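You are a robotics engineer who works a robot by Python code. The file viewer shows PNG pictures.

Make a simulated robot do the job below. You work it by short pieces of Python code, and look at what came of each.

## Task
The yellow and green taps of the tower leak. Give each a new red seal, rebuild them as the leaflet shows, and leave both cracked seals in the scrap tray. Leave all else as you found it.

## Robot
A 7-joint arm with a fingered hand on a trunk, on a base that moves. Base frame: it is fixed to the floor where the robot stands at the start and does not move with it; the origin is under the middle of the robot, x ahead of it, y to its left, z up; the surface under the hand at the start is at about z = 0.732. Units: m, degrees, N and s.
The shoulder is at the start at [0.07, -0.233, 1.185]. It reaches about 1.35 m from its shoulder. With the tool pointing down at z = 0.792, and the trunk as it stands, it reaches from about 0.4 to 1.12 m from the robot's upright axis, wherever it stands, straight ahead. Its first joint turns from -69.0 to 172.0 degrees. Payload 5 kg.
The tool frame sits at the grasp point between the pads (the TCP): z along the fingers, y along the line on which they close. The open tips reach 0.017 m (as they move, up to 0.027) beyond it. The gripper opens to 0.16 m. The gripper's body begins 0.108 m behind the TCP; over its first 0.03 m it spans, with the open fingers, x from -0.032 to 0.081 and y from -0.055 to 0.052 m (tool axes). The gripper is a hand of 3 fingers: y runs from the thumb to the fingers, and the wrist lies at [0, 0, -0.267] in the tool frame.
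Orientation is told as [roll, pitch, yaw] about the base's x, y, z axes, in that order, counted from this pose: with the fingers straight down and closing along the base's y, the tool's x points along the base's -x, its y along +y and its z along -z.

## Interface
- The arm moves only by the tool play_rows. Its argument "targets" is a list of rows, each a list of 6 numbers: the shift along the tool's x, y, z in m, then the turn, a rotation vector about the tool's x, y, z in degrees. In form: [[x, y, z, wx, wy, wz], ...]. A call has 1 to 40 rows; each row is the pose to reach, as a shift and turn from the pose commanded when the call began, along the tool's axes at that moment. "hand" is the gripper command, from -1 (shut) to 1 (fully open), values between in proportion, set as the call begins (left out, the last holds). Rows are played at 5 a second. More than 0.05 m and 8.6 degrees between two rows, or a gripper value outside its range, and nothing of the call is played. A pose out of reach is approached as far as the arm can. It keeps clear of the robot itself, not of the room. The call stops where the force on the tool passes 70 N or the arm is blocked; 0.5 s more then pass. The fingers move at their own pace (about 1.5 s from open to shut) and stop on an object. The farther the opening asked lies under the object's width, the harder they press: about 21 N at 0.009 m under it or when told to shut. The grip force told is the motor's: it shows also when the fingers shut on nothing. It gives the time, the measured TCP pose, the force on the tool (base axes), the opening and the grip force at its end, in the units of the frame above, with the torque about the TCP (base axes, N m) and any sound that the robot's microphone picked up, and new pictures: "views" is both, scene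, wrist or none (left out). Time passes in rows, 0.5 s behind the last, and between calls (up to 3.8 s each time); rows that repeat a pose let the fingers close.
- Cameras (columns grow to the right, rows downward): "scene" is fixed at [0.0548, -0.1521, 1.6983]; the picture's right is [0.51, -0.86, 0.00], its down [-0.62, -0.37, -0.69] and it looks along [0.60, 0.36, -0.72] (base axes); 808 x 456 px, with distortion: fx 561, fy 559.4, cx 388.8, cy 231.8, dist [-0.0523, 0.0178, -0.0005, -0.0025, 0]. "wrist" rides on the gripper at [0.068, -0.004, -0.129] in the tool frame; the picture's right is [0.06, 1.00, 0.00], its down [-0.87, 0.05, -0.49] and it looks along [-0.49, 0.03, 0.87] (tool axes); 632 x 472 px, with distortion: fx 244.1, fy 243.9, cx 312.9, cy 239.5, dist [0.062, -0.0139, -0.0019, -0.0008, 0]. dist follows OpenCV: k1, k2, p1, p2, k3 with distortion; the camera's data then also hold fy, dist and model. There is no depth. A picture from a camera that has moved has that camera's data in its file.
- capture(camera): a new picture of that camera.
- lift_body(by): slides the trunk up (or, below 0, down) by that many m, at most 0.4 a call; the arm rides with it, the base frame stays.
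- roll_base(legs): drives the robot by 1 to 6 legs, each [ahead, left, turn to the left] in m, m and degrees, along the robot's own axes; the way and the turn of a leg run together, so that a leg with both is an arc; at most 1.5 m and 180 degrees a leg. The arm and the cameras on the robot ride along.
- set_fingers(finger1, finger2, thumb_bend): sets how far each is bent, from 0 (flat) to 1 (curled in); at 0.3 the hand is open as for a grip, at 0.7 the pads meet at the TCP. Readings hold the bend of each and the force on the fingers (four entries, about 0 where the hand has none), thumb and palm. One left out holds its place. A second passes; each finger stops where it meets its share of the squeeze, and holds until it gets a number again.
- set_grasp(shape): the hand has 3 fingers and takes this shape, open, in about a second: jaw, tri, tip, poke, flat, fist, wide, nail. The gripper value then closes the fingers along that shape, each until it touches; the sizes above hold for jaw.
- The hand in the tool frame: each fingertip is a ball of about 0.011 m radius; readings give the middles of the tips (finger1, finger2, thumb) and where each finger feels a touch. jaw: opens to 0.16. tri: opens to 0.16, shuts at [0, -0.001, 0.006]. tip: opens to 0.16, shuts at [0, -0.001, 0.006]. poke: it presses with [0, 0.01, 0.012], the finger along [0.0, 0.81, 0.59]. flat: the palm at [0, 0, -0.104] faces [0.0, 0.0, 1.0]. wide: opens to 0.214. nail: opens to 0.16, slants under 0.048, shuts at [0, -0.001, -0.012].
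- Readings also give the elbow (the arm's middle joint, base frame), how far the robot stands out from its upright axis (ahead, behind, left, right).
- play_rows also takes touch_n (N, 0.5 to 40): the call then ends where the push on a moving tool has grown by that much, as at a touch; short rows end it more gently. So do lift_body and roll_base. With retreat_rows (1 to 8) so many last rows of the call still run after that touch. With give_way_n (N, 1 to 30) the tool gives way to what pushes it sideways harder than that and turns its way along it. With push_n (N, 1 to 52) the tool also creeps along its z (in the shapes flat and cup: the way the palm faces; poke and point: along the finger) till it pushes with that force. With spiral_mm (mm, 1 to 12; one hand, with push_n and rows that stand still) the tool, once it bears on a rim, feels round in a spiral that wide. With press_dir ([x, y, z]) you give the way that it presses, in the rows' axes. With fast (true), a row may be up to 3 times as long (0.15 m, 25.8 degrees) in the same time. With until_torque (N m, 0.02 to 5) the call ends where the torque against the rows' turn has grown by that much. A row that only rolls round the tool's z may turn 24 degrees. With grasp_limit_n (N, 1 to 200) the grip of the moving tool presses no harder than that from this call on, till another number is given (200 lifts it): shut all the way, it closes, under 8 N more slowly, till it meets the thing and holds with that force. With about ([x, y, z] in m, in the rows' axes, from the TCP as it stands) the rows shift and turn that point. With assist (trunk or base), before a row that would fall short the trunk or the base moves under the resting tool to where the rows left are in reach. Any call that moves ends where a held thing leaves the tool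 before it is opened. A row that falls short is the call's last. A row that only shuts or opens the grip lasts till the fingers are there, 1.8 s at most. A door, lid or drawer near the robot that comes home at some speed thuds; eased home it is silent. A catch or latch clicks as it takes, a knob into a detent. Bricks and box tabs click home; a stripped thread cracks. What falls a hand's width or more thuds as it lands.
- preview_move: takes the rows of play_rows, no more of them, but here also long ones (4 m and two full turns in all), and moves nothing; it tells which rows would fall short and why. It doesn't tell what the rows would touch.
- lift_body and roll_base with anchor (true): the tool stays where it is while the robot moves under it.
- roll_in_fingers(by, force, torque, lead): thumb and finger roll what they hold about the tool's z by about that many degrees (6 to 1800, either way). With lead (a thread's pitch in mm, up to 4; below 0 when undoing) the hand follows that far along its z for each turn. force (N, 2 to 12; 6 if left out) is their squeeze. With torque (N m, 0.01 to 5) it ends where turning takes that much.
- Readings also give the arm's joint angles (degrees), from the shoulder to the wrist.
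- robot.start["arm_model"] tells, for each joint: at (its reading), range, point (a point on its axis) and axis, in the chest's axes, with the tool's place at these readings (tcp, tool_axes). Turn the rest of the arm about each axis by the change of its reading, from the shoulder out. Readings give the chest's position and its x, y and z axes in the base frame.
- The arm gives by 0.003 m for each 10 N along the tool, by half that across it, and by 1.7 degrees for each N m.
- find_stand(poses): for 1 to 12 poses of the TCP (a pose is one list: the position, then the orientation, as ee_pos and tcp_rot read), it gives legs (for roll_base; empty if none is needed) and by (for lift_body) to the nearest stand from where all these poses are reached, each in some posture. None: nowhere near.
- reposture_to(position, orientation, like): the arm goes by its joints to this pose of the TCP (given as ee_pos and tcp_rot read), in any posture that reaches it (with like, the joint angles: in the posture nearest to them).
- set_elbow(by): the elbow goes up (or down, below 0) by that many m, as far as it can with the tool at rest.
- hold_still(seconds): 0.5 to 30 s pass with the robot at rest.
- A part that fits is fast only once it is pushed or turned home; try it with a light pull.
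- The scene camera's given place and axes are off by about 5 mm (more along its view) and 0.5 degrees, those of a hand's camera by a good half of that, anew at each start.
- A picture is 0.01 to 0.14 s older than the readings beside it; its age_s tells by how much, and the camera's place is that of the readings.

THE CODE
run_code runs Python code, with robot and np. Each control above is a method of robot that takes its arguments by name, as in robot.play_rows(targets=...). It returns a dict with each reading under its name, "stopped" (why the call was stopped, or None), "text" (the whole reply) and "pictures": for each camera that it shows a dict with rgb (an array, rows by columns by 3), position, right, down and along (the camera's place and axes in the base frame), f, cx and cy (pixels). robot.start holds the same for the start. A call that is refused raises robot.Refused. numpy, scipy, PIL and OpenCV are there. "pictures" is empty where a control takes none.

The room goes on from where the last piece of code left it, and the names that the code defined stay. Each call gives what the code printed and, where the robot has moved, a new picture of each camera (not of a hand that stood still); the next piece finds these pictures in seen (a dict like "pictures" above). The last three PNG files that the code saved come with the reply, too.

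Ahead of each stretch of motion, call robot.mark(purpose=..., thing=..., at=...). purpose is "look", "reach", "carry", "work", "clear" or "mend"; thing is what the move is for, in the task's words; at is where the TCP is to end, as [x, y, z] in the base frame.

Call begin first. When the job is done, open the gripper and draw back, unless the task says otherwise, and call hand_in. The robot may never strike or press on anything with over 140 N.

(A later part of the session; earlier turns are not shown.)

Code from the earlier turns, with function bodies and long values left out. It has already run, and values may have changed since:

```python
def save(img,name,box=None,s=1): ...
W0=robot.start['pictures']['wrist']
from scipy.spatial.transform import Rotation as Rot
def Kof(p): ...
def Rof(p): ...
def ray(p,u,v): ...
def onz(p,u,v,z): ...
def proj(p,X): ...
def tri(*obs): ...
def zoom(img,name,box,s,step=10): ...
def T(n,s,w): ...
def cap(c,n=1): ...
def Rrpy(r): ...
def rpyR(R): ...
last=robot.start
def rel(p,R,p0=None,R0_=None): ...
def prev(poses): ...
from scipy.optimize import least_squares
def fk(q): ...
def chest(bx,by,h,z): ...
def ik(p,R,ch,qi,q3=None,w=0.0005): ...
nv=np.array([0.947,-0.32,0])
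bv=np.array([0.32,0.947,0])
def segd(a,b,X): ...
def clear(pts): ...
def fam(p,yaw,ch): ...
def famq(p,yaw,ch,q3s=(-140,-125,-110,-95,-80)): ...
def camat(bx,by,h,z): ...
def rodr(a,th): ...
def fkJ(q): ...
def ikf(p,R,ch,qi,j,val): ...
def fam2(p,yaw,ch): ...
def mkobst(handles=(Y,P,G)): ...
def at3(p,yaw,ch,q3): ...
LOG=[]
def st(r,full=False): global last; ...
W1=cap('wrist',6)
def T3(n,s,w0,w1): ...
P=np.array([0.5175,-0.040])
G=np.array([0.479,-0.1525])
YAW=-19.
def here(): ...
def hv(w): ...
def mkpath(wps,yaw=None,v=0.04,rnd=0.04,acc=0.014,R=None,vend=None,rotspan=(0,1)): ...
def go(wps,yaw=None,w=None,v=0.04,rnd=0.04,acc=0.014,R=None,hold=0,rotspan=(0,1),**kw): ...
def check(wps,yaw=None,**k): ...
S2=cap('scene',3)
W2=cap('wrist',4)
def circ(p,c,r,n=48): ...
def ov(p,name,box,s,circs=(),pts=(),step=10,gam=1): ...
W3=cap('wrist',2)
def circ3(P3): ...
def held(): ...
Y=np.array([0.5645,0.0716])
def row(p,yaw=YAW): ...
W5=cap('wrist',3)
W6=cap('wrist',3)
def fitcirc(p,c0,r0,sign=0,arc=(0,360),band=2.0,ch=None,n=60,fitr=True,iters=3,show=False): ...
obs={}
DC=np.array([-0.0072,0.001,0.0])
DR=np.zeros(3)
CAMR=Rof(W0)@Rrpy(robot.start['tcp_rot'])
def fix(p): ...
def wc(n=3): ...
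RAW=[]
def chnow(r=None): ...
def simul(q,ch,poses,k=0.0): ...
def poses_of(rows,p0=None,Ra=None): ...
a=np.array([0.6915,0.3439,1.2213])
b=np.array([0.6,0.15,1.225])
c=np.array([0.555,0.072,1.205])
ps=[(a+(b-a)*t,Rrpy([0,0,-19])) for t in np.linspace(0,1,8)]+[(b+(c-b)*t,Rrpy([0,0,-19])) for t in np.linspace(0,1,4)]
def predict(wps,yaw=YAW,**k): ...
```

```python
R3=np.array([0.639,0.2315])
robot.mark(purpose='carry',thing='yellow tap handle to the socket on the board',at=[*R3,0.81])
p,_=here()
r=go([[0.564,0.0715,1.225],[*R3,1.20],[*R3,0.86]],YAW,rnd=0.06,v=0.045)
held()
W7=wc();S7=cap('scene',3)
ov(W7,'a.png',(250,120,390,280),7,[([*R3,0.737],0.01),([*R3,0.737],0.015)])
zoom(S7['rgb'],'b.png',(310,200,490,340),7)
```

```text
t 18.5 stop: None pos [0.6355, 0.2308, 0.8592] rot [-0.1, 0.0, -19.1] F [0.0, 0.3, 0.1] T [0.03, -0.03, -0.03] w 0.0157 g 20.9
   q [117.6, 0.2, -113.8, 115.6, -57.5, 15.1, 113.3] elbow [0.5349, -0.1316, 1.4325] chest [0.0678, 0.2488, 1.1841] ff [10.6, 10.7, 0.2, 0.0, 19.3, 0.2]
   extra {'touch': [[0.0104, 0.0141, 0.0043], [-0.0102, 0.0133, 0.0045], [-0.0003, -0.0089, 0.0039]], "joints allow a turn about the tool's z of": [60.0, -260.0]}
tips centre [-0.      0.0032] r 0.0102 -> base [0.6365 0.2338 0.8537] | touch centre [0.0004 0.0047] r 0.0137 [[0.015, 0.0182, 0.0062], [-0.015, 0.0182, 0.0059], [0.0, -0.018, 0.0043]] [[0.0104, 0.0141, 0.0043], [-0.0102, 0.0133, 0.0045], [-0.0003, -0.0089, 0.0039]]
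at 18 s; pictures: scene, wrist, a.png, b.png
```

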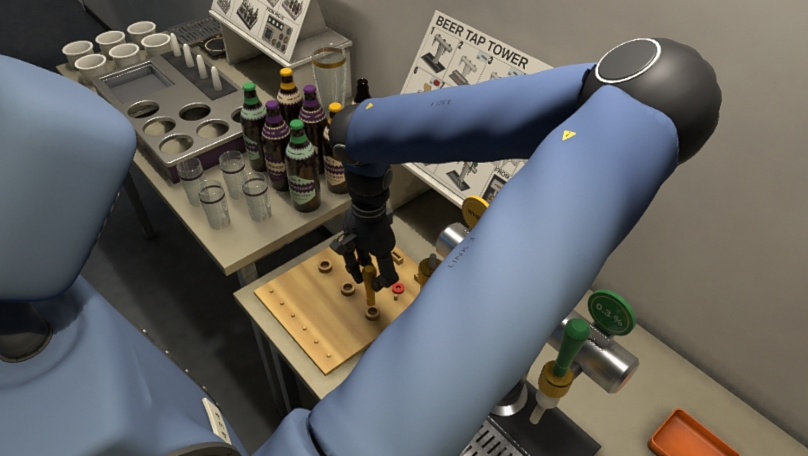

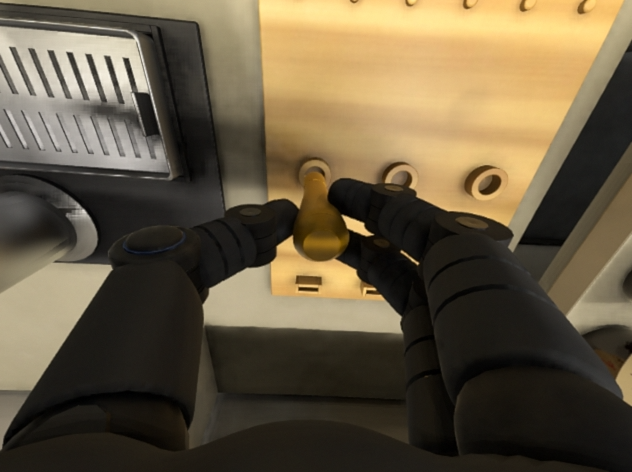

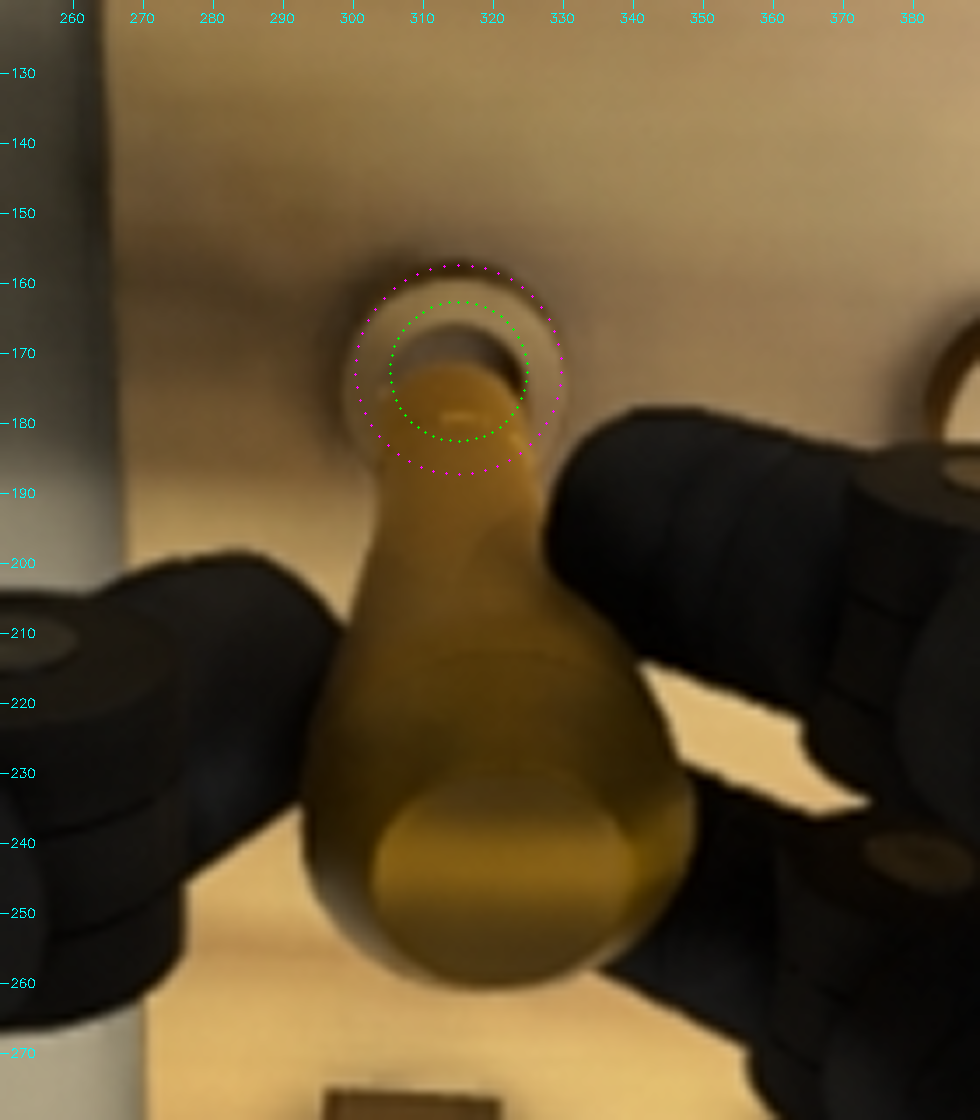

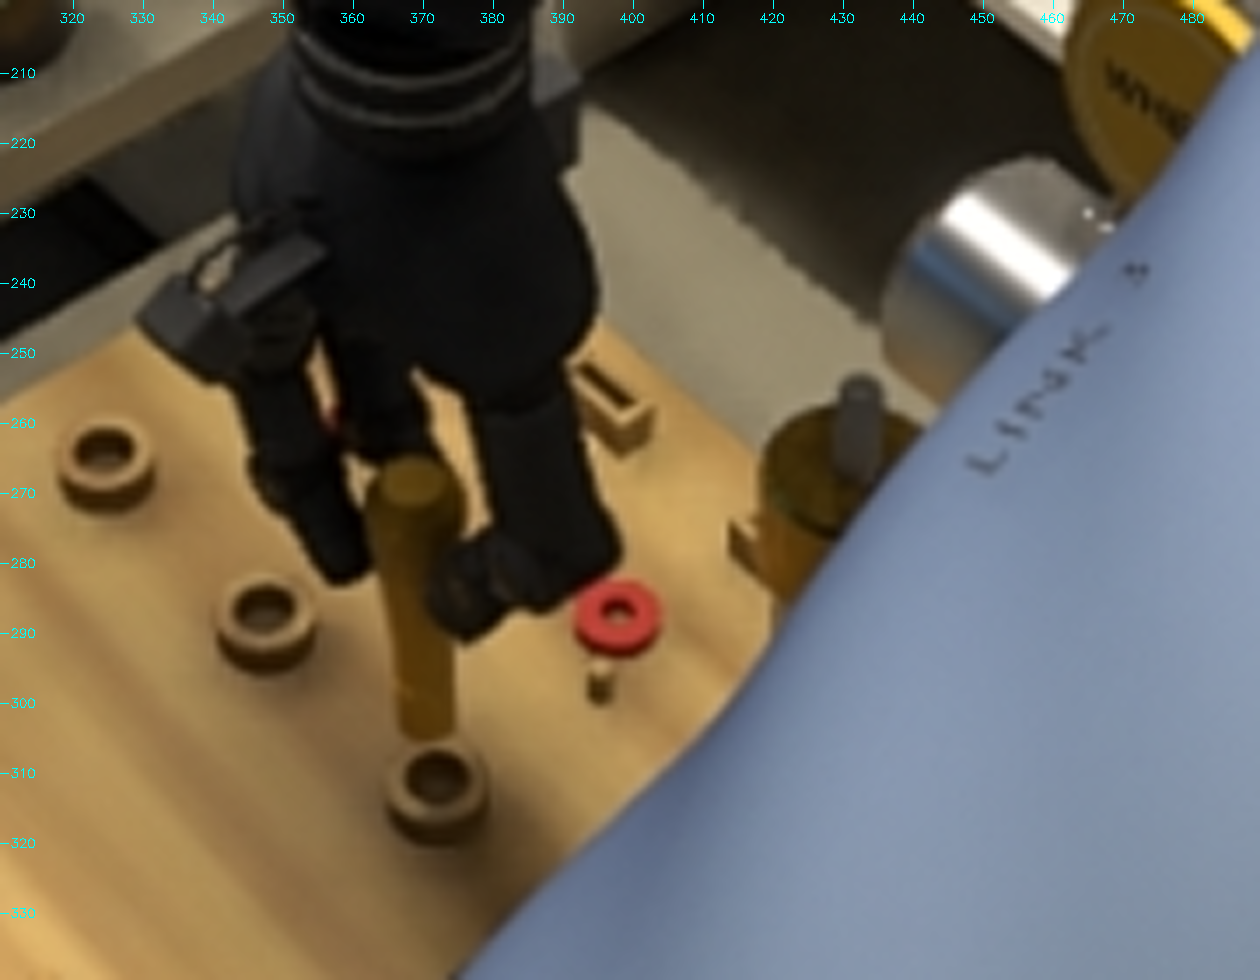

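```python
def nb(X): return np.round([X[0]*nv[0]+X[1]*nv[1],X[0]*bv[0]+X[1]*bv[1],X[2]],4)
def xyz(n,b,z): return n*nv+b*bv+np.array([0,0,z])
nv=nv/np.linalg.norm(nv);bv=bv/np.linalg.norm(bv)
p,R=here();print('tcp',nb(p))
for z in (0.735,0.74,0.745):
    c,rr,e=fitcirc(W7,onz(W7,314.5,175,z),0.0155,arc=(95,265),band=1.5);c2,r2,e2=fitcirc(W7,onz(W7,314.5,175,z),0.0095,arc=(110,250),band=1.5)
    c3,r3_,e3=fitcirc(W7,onz(W7,489,183,z),0.0155,arc=(0,360),band=2.5)
    print(z,nb(c),rr,e,nb(c2),r2,e2,'ring1',nb(c3),r3_,e3,proj(W7,c3))
c,rr,e=fitcirc(W7,onz(W7,314,181,p[2]-0.0846),0.0085,arc=(115,245),band=1.5);print('foot',nb(c),rr,e)
c,rr,e=fitcirc(W7,onz(W7,314,181,p[2]-0.0846),0.0085,arc=(115,245),band=1.5,fitr=False);print('foot',nb(c),rr,e)
ov(W7,'a.png',(455,150,525,215),12,[(c3,r3_)],gam=0.7)
ov(W7,'b.png',(285,145,345,205),15,[(c,rr),(c2,r2)],gam=0.6)
print(tri((W7,488.5,183),(fix(W1),334.5,126.3)),tri((W7,488.5,183),(fix(W6),479.2,151.7)))
print(tri((W7,314.5,175),(fix(W1),257.7,121.6)),tri((W7,314.5,175),(fix(W6),396.3,148.2)))
```

```text
tcp [0.5282 0.4221 0.8592]
0.735 [0.5351 0.4235 0.735 ] 0.016481983771767024 0.07342833307357664 [0.5352 0.4236 0.735 ] 0.010567841940993639 0.06253559985919294 ring1 [0.5324 0.6021 0.735 ] 0.014085047647454267 0.6978865423559446 [[488.5888 181.193 ]]
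0.74 [0.5337 0.4234 0.74  ] 0.016146658569105278 0.07370548568756614 [0.5339 0.4235 0.74  ] 0.010391764991117988 0.05758104156238153 ring1 [0.5311 0.5985 0.74  ] 0.013823537620445414 0.6827559288953481 [[488.626  181.1674]]
0.745 [0.5324 0.4233 0.745 ] 0.01583577041792344 0.07250337277589992 [0.5326 0.4234 0.745 ] 0.01016855516896098 0.060120124131384546 ring1 [0.53   0.5946 0.745 ] 0.01360885234630338 0.6723587310203766 [[488.2959 181.3493]]
foot [0.5294 0.4228 0.7746] 0.009097964518396593 0.09278563828246826
foot [0.5288 0.423  0.7746] 0.0085 0.11723764683823855
(array([0.6951, 0.3949, 0.7435]), [0.0001, 0.0001]) (array([0.6923, 0.3928, 0.7491]), [0.0012, 0.0012])
(array([0.64  , 0.2315, 0.7384]), [0.0011, 0.0011]) (array([0.6367, 0.2314, 0.7523]), [0.0004, 0.0004])
at 18 s; pictures: a.png, b.png
```

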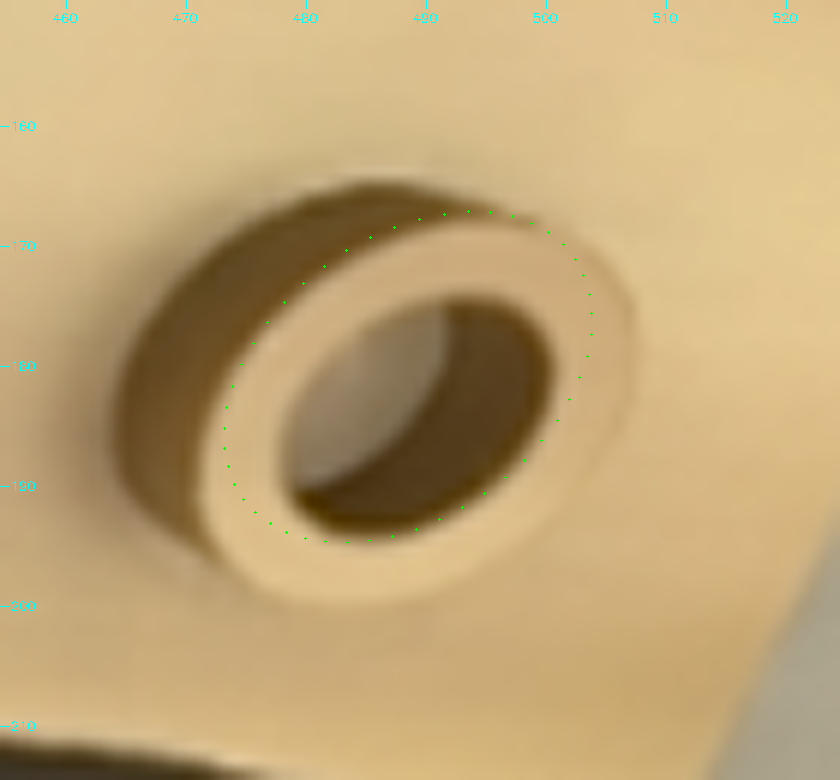

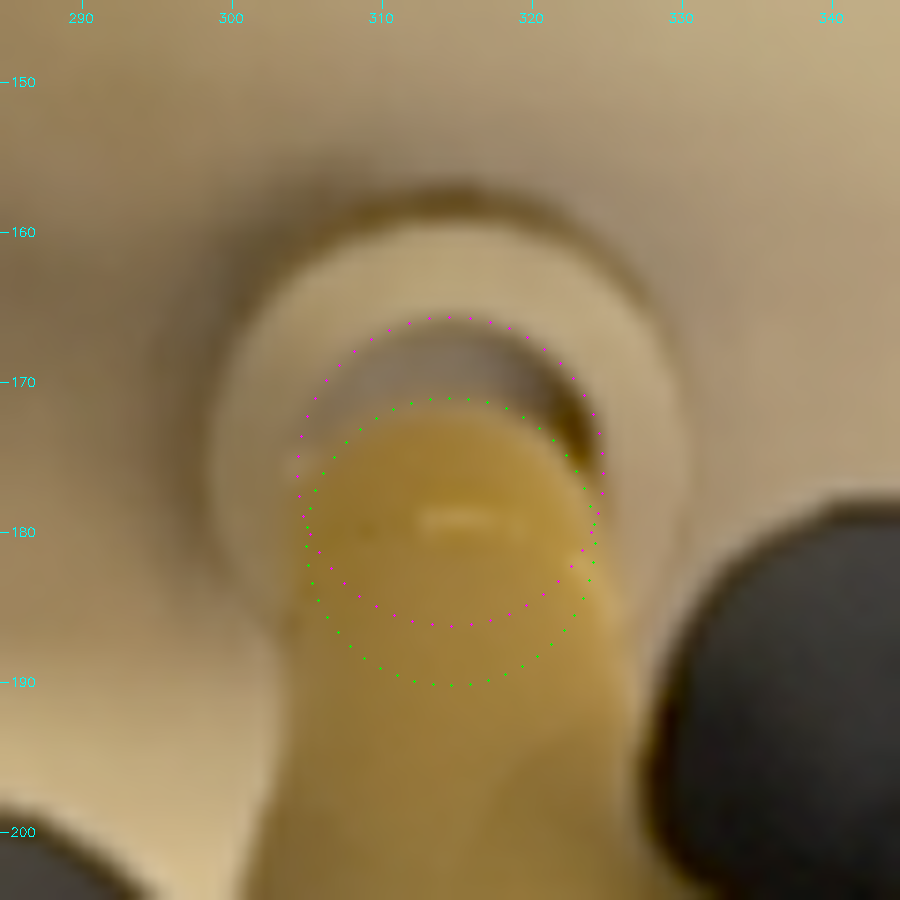

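```python
def srows(dn,db,dz,n=None,ease=True):
    p,R=here();d=R.T@xyz(dn,db,dz)
    if n is None: n=max(1,int(np.ceil(np.linalg.norm(d)/0.012)))
    f=np.arange(1,n+1)/n
    if ease and n>2: f=0.5*f+0.5*(3*f**2-2*f**3)
    return [[*map(float,d*x),0,0,0] for x in f]
def step(dn,db,dz,n=None,w=None,hold=0,ease=True,**kw):
    rows=srows(dn,db,dz,n,ease);rows+=[rows[-1]]*hold
    if w is not None: kw['hand']=hv(w)
    return st(robot.play_rows(targets=rows,**kw))
r=step(0.0036,0.0006,-0.0255,n=3)
W8=wc();p,R=here();print(nb(p))
c,rr,e=fitcirc(W8,xyz(0.5329,0.4234,0.744),0.016,arc=(85,265),band=1.5);print('ring',nb(c),rr,e)
c2,r2,e=fitcirc(W8,xyz(0.5329,0.4234,p[2]-0.0846),0.009,arc=(125,235),band=1.0,fitr=False);print('foot',nb(c2),r2,e)
ov(W8,'b.png',(285,150,345,210),15,[(c,rr),(c2,r2)],gam=0.6)
```

```text
t 19.5 stop: None pos [0.6425, 0.2305, 0.834] rot [-0.1, 0.0, -19.1] F [0.5, 0.6, 0.2] T [0.0, -0.01, 0.02] w 0.0157 g 21.2
   q [115.8, -0.7, -115.6, 114.4, -56.6, 13.3, 112.5] elbow [0.5462, -0.125, 1.4153] chest [0.0681, 0.2481, 1.186] ff [10.6, 10.7, 0.1, 0.0, 19.3, 0.0]
   extra {'touch': [[0.0102, 0.0132, 0.0049], [-0.01, 0.0126, 0.0055], [-0.0003, -0.009, 0.0044]], "joints allow a turn about the tool's z of": [60.0, -240.0]}
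[0.5349 0.4241 0.834 ]
ring [0.5324 0.4234 0.744 ] 0.01552127715898015 0.126021518709501
foot [0.5315 0.422  0.7494] 0.009 0.5368812865757333
at 19 s; pictures: scene, wrist, b.png
```

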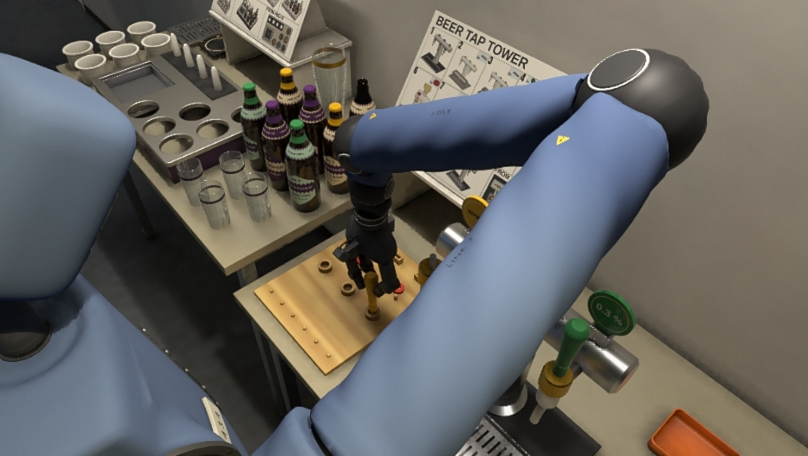

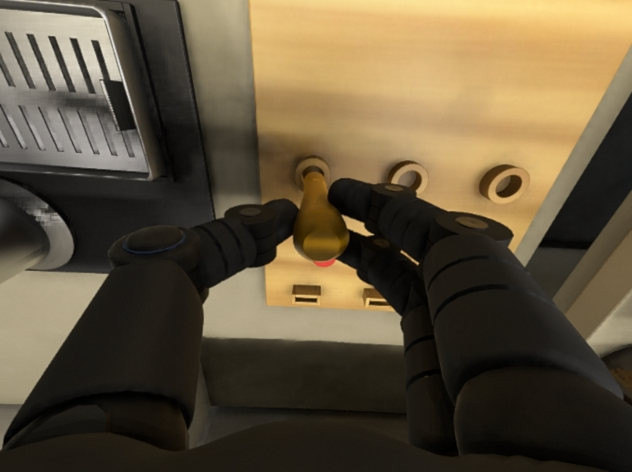

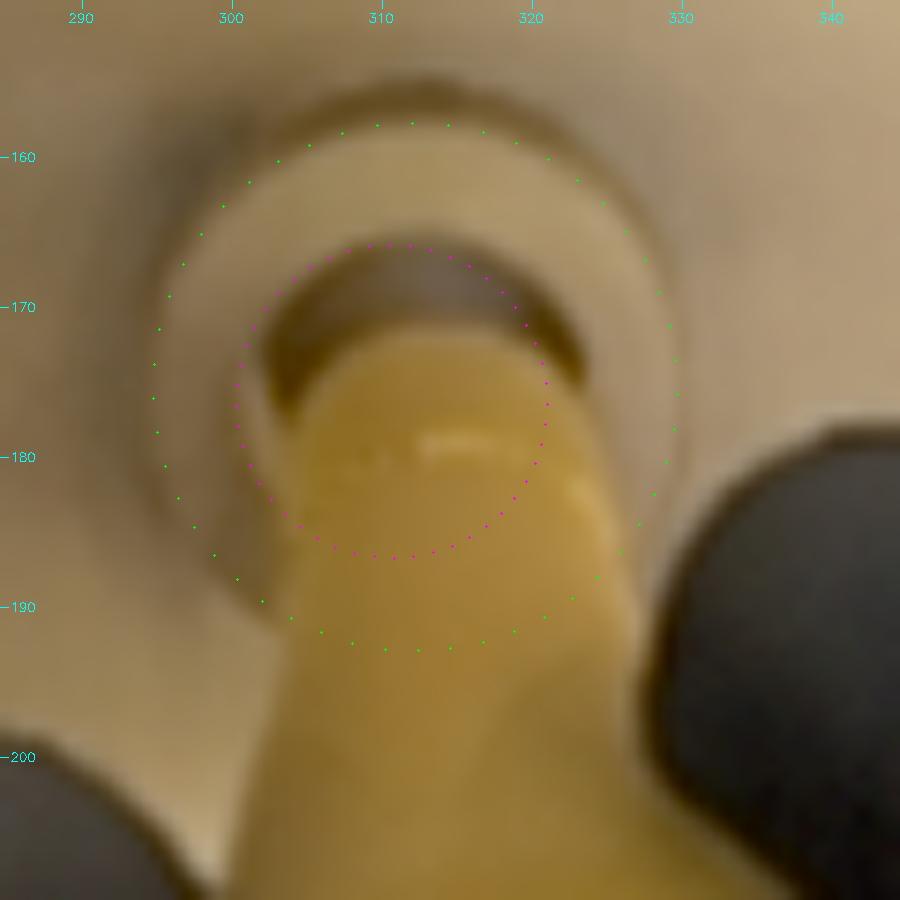

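```python
r=step(-0.0031,-0.0013,-0.001,n=1,hold=1)
W9=wc();p,R=here();print(nb(p))
c,rr,e=fitcirc(W9,xyz(0.5326,0.4234,0.744),0.016,arc=(85,265),band=1.5);print('ring',nb(c),rr,e)
foot=onz(W9,*proj(W7,xyz(0.5293,0.4228,0.7746))[0],p[2]-0.0846);print('foot',nb(foot),'err',nb(c-foot))
ov(W9,'b.png',(285,150,345,210),15,[(c,rr),(foot,0.009)],gam=0.6)
if np.linalg.norm((c-foot)[:2])<0.001:
    r=step(0,0,-0.021,n=8,ease=False,touch_n=4);held()
```

```text
t 20.1 stop: None pos [0.6406, 0.2303, 0.8327] rot [0.0, 0.0, -19.1] F [-0.7, -0.2, 0.0] T [0.01, 0.03, -0.02] w 0.0157 g 20.6
   q [115.7, -0.6, -115.6, 114.9, -56.6, 13.0, 112.9] elbow [0.5445, -0.1246, 1.4145] chest [0.068, 0.2481, 1.1859] ff [10.6, 10.6, 0.0, 0.0, 19.3, 0.0]
   extra {'touch': [[0.0106, 0.013, 0.0047], [-0.0095, 0.0126, 0.0054], [0.0001, -0.0091, 0.0034]], "joints allow a turn about the tool's z of": [60.0, -250.0]}
[0.5332 0.4233 0.8327]
ring [0.5332 0.4247 0.744 ] 0.01578403166405232 0.21681614243048092
foot [0.5334 0.425  0.7481] err [-0.0002 -0.0002 -0.0041]
t 22.5 stop: stopped in row 8: the force on the tool changed by as much as was asked; the commanded pose now lies on the row's line, as far along as the tool got pos [0.6383, 0.2307, 0.8131] rot [0.0, 0.0, -19.1] F [-0.5, 0.1, 0.9] T [0.0, -0.01, -0.02] w 0.0157 g 21.0
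   q [114.5, -1.2, -116.8, 114.6, -55.8, 11.5, 112.8] elbow [0.5544, -0.1226, 1.4041] chest [0.0688, 0.25, 1.185] ff [10.8, 11.0, 0.0, 0.0, 19.9, 0.1]
   extra {'touch': [[0.0104, 0.0132, 0.005], [-0.0103, 0.0132, 0.0052], [-0.0005, -0.0095, 0.0049]], "joints allow a turn about the tool's z of": [60.0, -240.0], 'stopped in row 8': "the force on the tool changed by as much as was asked; the commanded pose now lies on the row's line, as far along as the tool got"}
tips centre [-0.      0.0028] r 0.0105 -> base [0.6392 0.2333 0.8076] | touch centre [0.0001 0.0042] r 0.0137 [[0.015, 0.0182, 0.0062], [-0.015, 0.0182, 0.0059], [-0.0001, -0.0187, 0.0041]] [[0.0104, 0.0132, 0.005], [-0.0103, 0.0132, 0.0052], [-0.0005, -0.0095, 0.0049]]
at 23 s; pictures: scene, wrist, b.png
```

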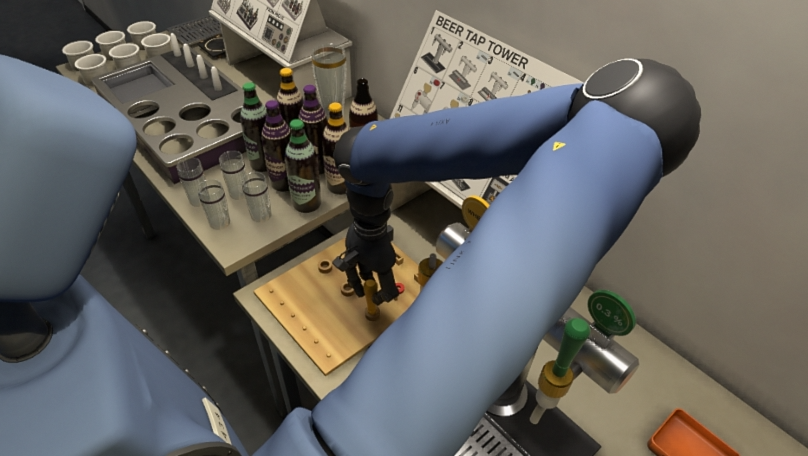

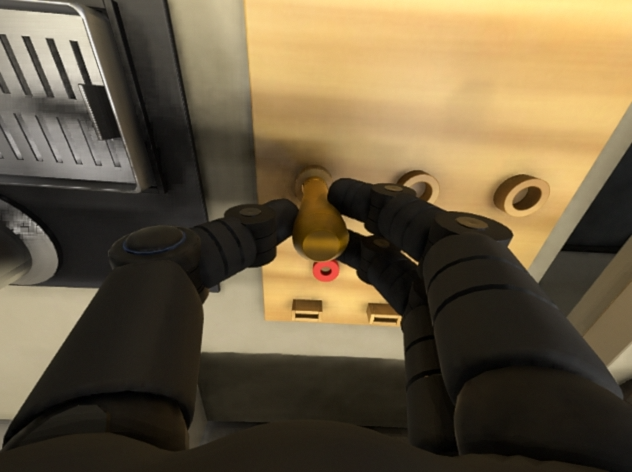

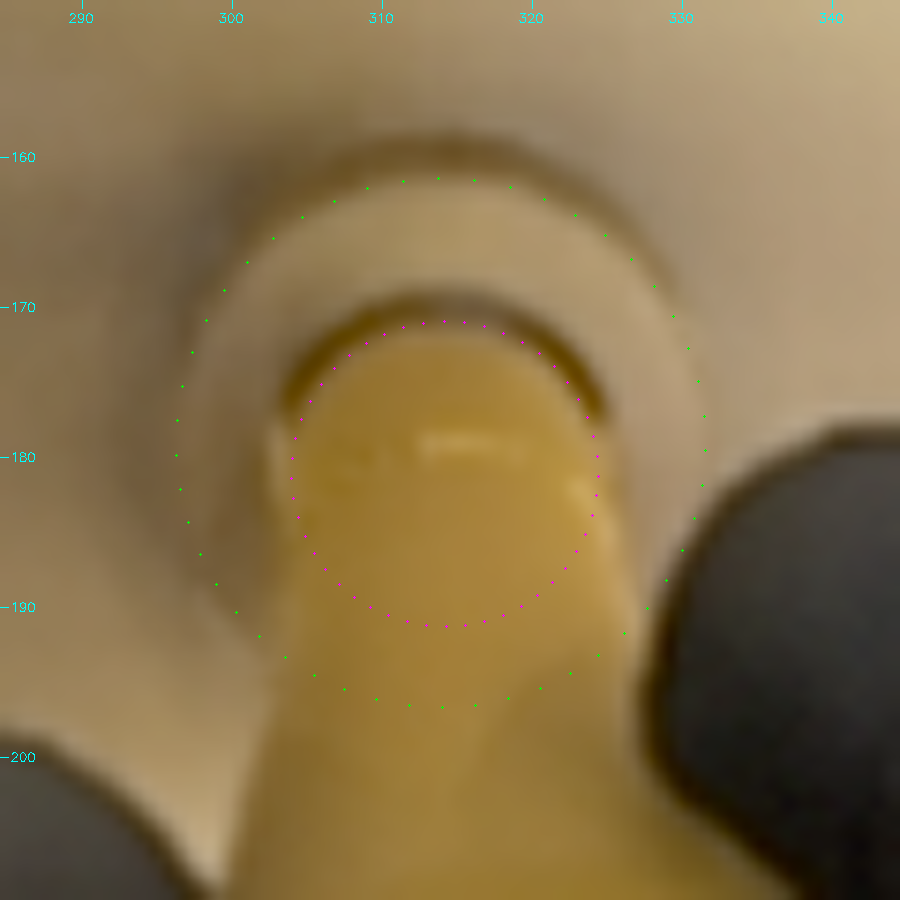

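```python
HY_put=here()[0].copy(); W10=wc(1)
robot.mark(purpose='clear',thing='yellow tap handle',at=[0.638,0.231,0.90])
rows=[[0]*6]*2+srows(0,0,0.09,n=5)
r=st(robot.play_rows(targets=rows,hand=hv(0.05)))
robot.mark(purpose='reach',thing='brass bonnet of the yellow tap',at=[*Y,1.05])
r=st(robot.set_grasp(shape='tip'),True)
```

```text
t 25.5 stop: None pos [0.6391, 0.2297, 0.9068] rot [0.0, 0.0, -19.1] F [0.6, 0.0, 0.2] T [0.0, -0.02, 0.03] w 0.0494 g 0.2
   q [120.8, 1.3, -111.5, 115.4, -58.6, 19.2, 113.0] elbow [0.5176, -0.1368, 1.46] chest [0.0688, 0.25, 1.1852] ff [0.0, 0.0, 0.1, 0.0, 0.0, 0.0]
   extra {"joints allow a turn about the tool's z of": [60.0, -280.0]}
t 26.4 stop: None pos [0.6387, 0.2297, 0.9066] rot [0.0, 0.0, -19.1] F [0.0, -0.8, -0.4] T [-0.01, 0.0, 0.01] w 0.1589 g 0.0
   q [120.8, 1.3, -111.5, 115.4, -58.6, 19.2, 113.0] elbow [0.5176, -0.1368, 1.46] chest [0.0687, 0.25, 1.1852] ff [0.1, 0.1, 0.0, 0.0, 0.0, 0.1]
time: 26.4
ee_pos: [0.6387, 0.2297, 0.9066]
tcp_rot: [0.0, 0.0, -19.1]
contact_force: [0.0, -0.8, -0.4]
torque: [-0.01, 0.0, 0.01]
gripper_width: 0.1589
finger_force: 0.0
shape: tip
bend: [0.3, 0.31, 0.32]
finger forces: [0.1, 0.1, 0.0, 0.0, 0.0, 0.1]
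fingertips: [[0.0151, 0.089, 0.0066], [-0.0151, 0.089, 0.007], [-0.0001, -0.0891, 0.0058]]
joint angles: [120.8, 1.3, -111.5, 115.4, -58.6, 19.2, 113.0]
elbow: [0.5176, -0.1368, 1.46]
trunk travel left (down, up): [-0.575, 0.365]
robot x, y, heading: [0.0657, 0.2486, -19.6]
stands out: [0.656, 0.28, 0.28, 0.315]
chest position: [0.0687, 0.25, 1.1852]
chest axes: [[0.9415, -0.3371, -0.0043], [0.3371, 0.9415, 0.0012], [0.0036, -0.0025, 1.0]]
at 26 s; pictures: scene, wrist
```

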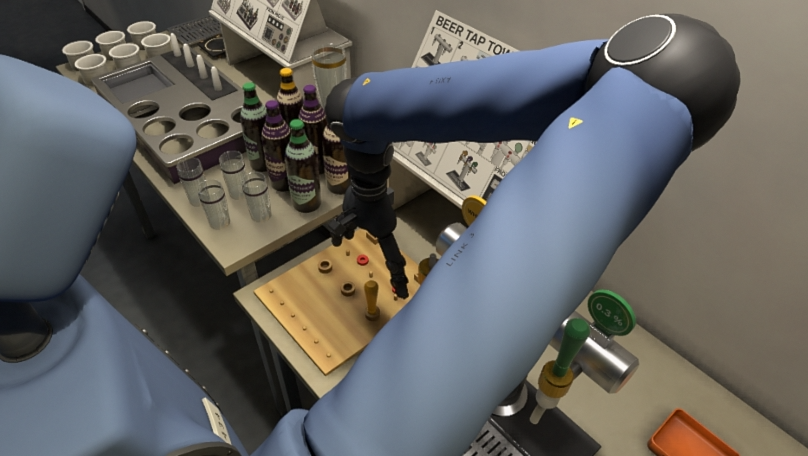

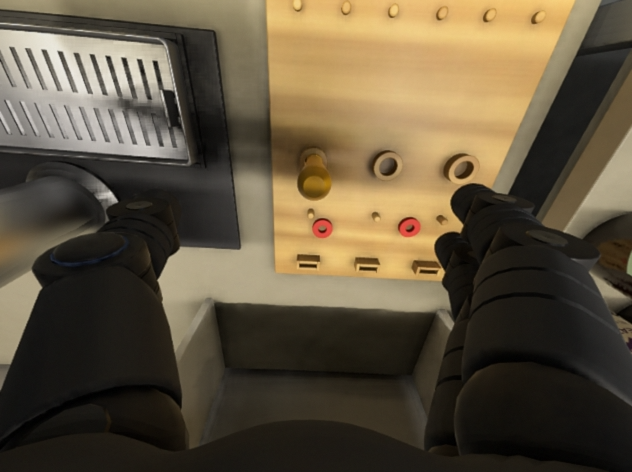

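```python
W11=wc(4)
red=lambda im:im[...,0]-im[...,1]
for nm,uv in (('sealB',(322.5,228)),('sealA',(410,227))):
    c,rr,e=fitcirc(W11,onz(W11,*uv,0.737),0.0125,ch=red,sign=-1,arc=(-90,90),band=2.5);c2,r2,e2=fitcirc(W11,c,0.0125,ch=red,sign=-1,band=2);print(nm,nb(c),rr,e,nb(c2),r2,e2)
for uv in ((311,213.5),(376.3,217),(442,219.5)): print('peg',nb(onz(W11,*uv,0.743)))
for uv in ((297,5),(346,8),(394,10),(442,13),(490,15),(538,17)): print('speg',nb(onz(W11,*uv,0.736)))
for uv in ((308,262),(367.5,265),(426,268)): print('slot',nb(onz(W11,*uv,0.743)))
def toolyz(p,r,u,v,x=0):
    o,d=ray(p,u,v);pp=np.array(r['ee_pos']);R=Rrpy(r['tcp_rot']);o=R.T@(o-pp);d=R.T@d;return o+d*(x-o[0])/d[0]
r2=[r for r in LOG if abs(r['time']-5.5)<0.1][0]
for uv in ((257,218),(205,205),(100,247),(48,270),(180,330),(50,290),(15,420)): print(uv,toolyz(fix(W2),r2,*uv,x=0.0),toolyz(fix(W2),r2,*uv,x=0.015))
ov(W11,'a.png',(265,130,495,290),5)
zoom((255*(S2['rgb']/255.)**0.6).astype(np.uint8),'b.png',(375,80,505,240),7)
```

```text
sealB [0.6205 0.4404 0.737 ] 0.01343960404913021 0.1079643659619697 [0.6201 0.4403 0.737 ] 0.013674658275648021 0.16813714363454102
sealA [0.6119 0.5579 0.737 ] 0.013940559579464008 0.1832410690964791 [0.6121 0.5576 0.737 ] 0.013832245219804503 0.2576830174283904
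peg [0.596  0.4242 0.743 ]
peg [0.5963 0.5087 0.743 ]
peg [0.5954 0.593  0.743 ]
speg [0.4024 0.4016 0.736 ]
speg [0.4019 0.4449 0.736 ]
speg [0.4011 0.4876 0.736 ]
speg [0.4013 0.5304 0.736 ]
speg [0.4011 0.5731 0.736 ]
speg [0.401  0.6156 0.736 ]
slot [0.6719 0.4239 0.743 ]
slot [0.6722 0.5101 0.743 ]
slot [0.6724 0.5947 0.743 ]
(257, 218) [ 0.     -0.0314  0.0002] [ 0.015  -0.0244 -0.0316]
(205, 205) [ 0.     -0.0655  0.0143] [ 0.015  -0.0501 -0.021 ]
(100, 247) [-0.     -0.0883 -0.0375] [ 0.015  -0.0672 -0.06  ]
(48, 270) [ 0.     -0.0937 -0.0539] [ 0.015  -0.0713 -0.0722]
(180, 330) [ 0.     -0.0378 -0.0783] [ 0.015  -0.0292 -0.0906]
(50, 290) [ 0.     -0.0844 -0.0639] [ 0.015  -0.0643 -0.0798]
(15, 420) [ 0.     -0.0587 -0.1007] [ 0.015  -0.045  -0.1075]
at 26 s; pictures: a.png, b.png
```

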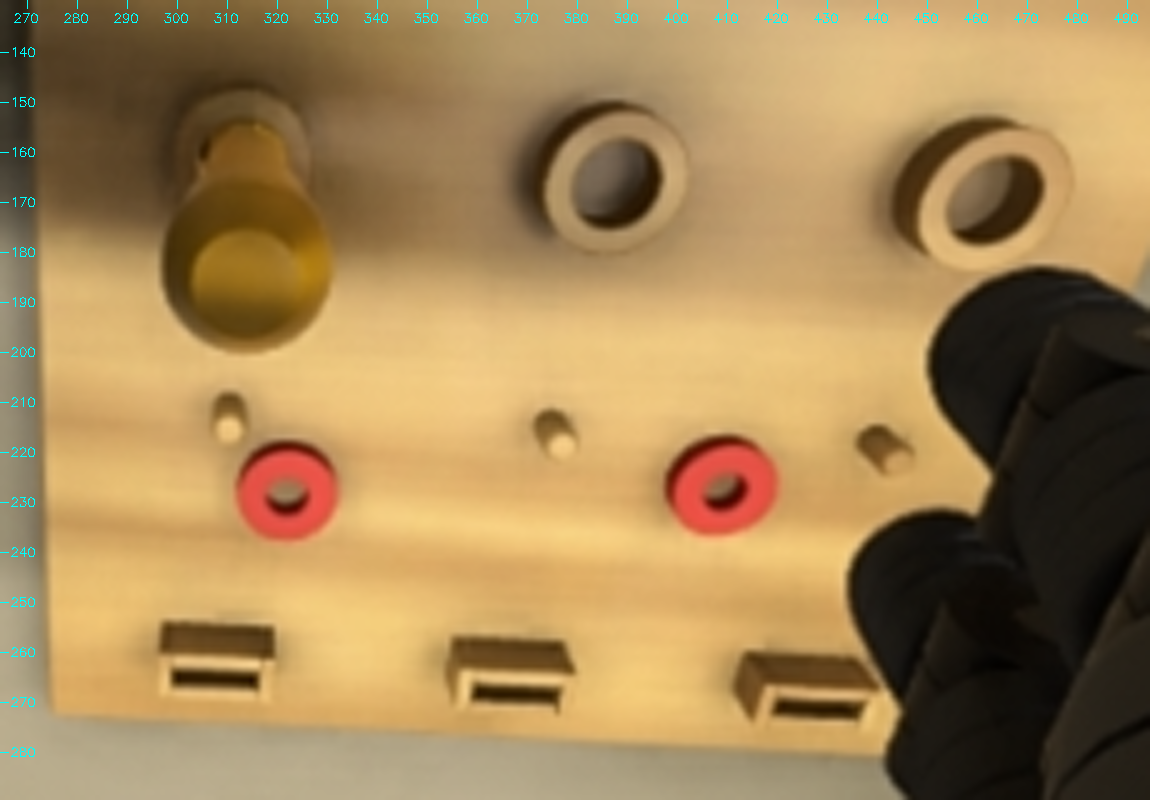

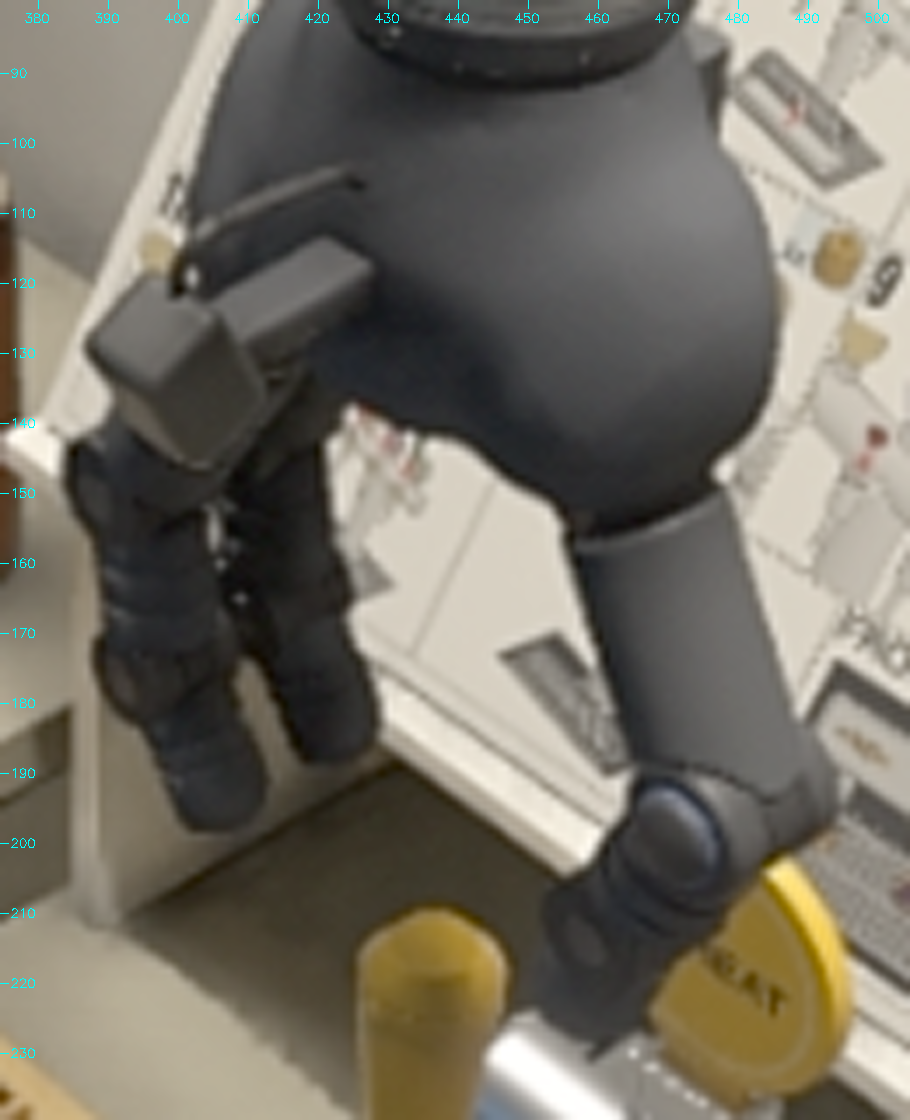

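```python
YN,YB=0.5115,0.2486
r=go([xyz(0.53,0.42,1.15),xyz(YN,YB,1.15),xyz(YN,YB,1.115)],YAW,w=0.056,rnd=0.09,v=0.045,hold=1)
W12=wc(4);S12=cap('scene',3);print(last['fingertips'],nb(here()[0]))
ov(W12,'a.png',(250,130,380,270),8,[(xyz(YN,YB,1.062),0.02),(xyz(YN,YB,1.09),0.005)],gam=0.7)
zoom((255*(S12['rgb']/255.)**0.7).astype(np.uint8),'b.png',(385,170,505,325),7)
```

```text
t 29.6 stop: None pos [0.5674, 0.0705, 1.1095] rot [0.2, 0.1, -19.0] F [0.2, -0.3, 0.1] T [0.02, -0.01, 0.01] w 0.0567 g 0.0
   q [137.6, 22.9, -106.7, 125.1, -66.2, 37.1, 102.9] elbow [0.3357, -0.2894, 1.569] chest [0.0666, 0.2467, 1.1827] ff [0.1, 0.0, 0.0, 0.0, 0.0, 0.0]
   extra {"joints allow a turn about the tool's z of": [70.0, -280.0]}
[[0.0151, 0.0379, 0.0061], [-0.0149, 0.0379, 0.0052], [-0.0011, -0.0399, 0.0053]] [0.515  0.2484 1.1095]
at 30 s; pictures: scene, wrist, a.png, b.png
```

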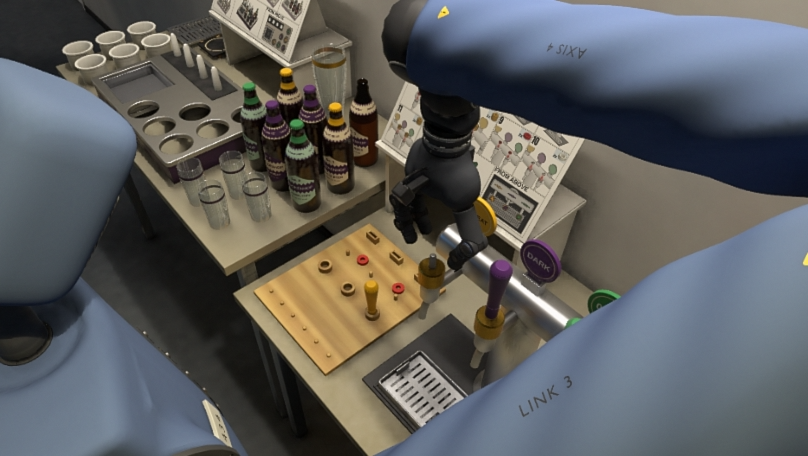

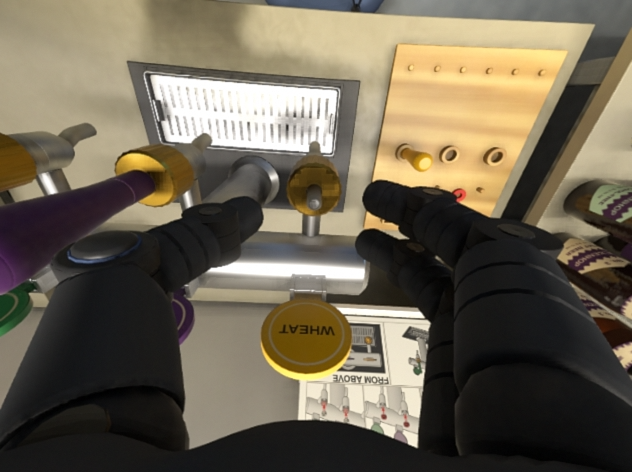

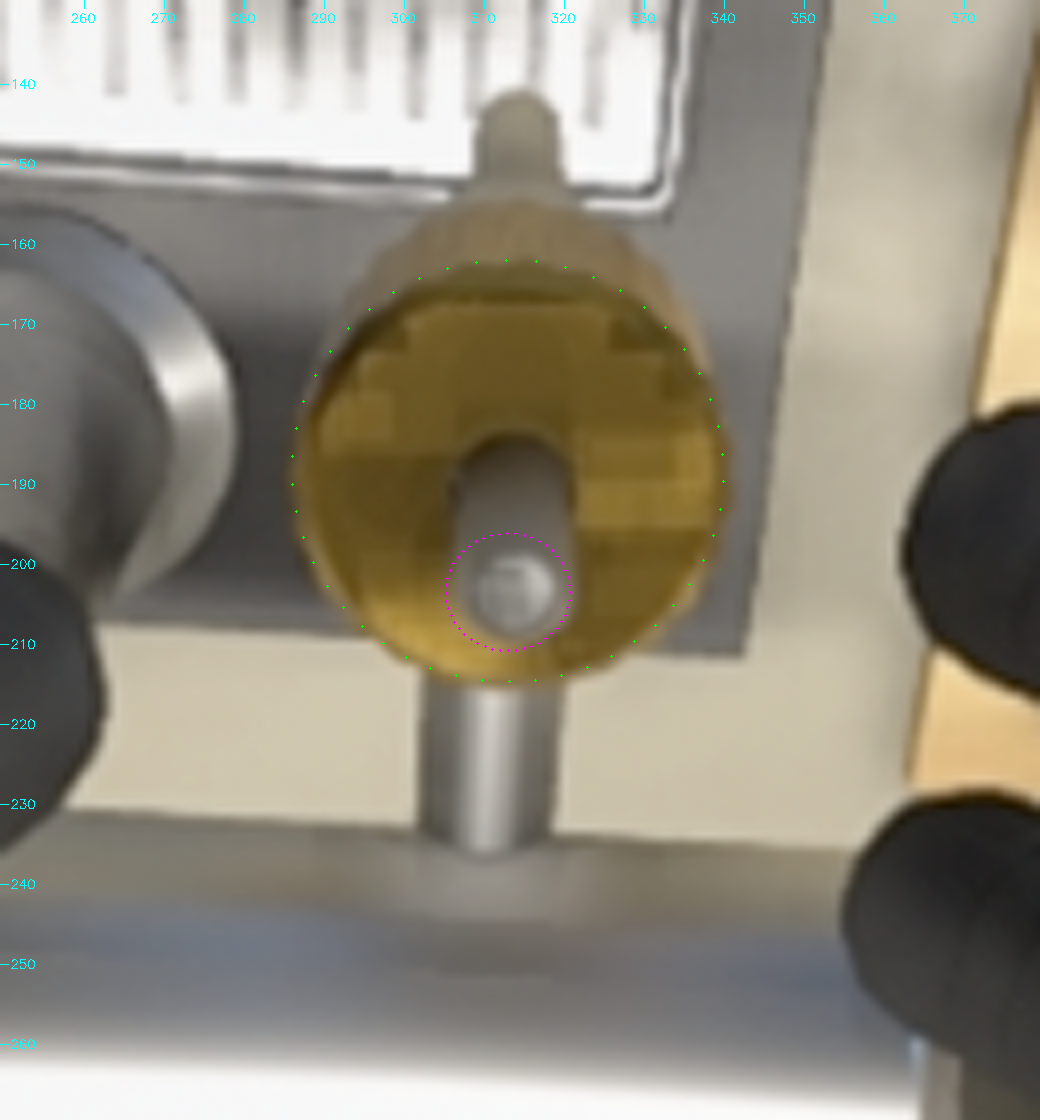

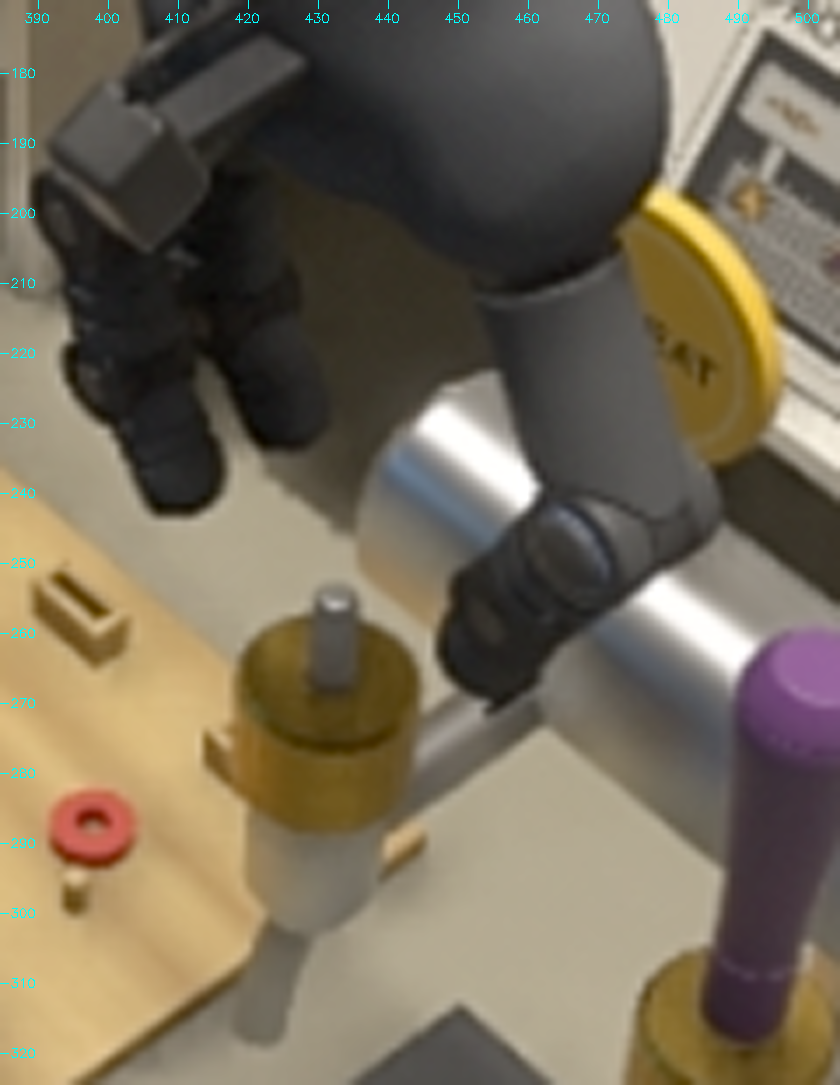

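```python
from scipy.ndimage import map_coordinates,gaussian_filter
def vcirc(c,r,n=72):
    a=np.linspace(0,2*np.pi,n,endpoint=False);return xyz(*c)+r*(np.outer(np.cos(a),bv)+np.outer(np.sin(a),[0,0,1]))
print(nb(tri((fix(W2),309,266.5),(W12,306,331))[0]),nb(tri((fix(W3),308.5,301),(W12,306,331))[0]))
views=[fix(W2),fix(W3),fix(W6),W12]
gs=[gaussian_filter(v['rgb'][...,2].astype(float),0.8)-gaussian_filter(v['rgb'][...,2].astype(float),3) for v in views]
def score(x): 
    X=vcirc(x[:3],x[3]);return -sum(map_coordinates(g,proj(v,X)[:,::-1].T,order=1).mean() for v,g in zip(views,gs))
from scipy.optimize import differential_evolution
s=differential_evolution(score,[(0.575,0.605),(0.244,0.253),(1.10,1.13),(0.022,0.029)],seed=1,tol=1e-4,maxiter=60);print(s.x,s.fun)
ov(W12,'a.png',(250,260,365,390),8,pts=list(vcirc(s.x[:3],s.x[3],24)))
ov(fix(W2),'b.png',(265,230,355,300),8,pts=list(vcirc(s.x[:3],s.x[3],24)))
ov(W12,'c.png',(0,170,632,472),2,gam=0.45)
```

```text
[0.5993 0.2486 1.1164] [0.5863 0.2481 1.1274]
[0.5992 0.2487 1.1147 0.0265] -39.30713946213314
at 30 s; pictures: a.png, b.png, c.png
```

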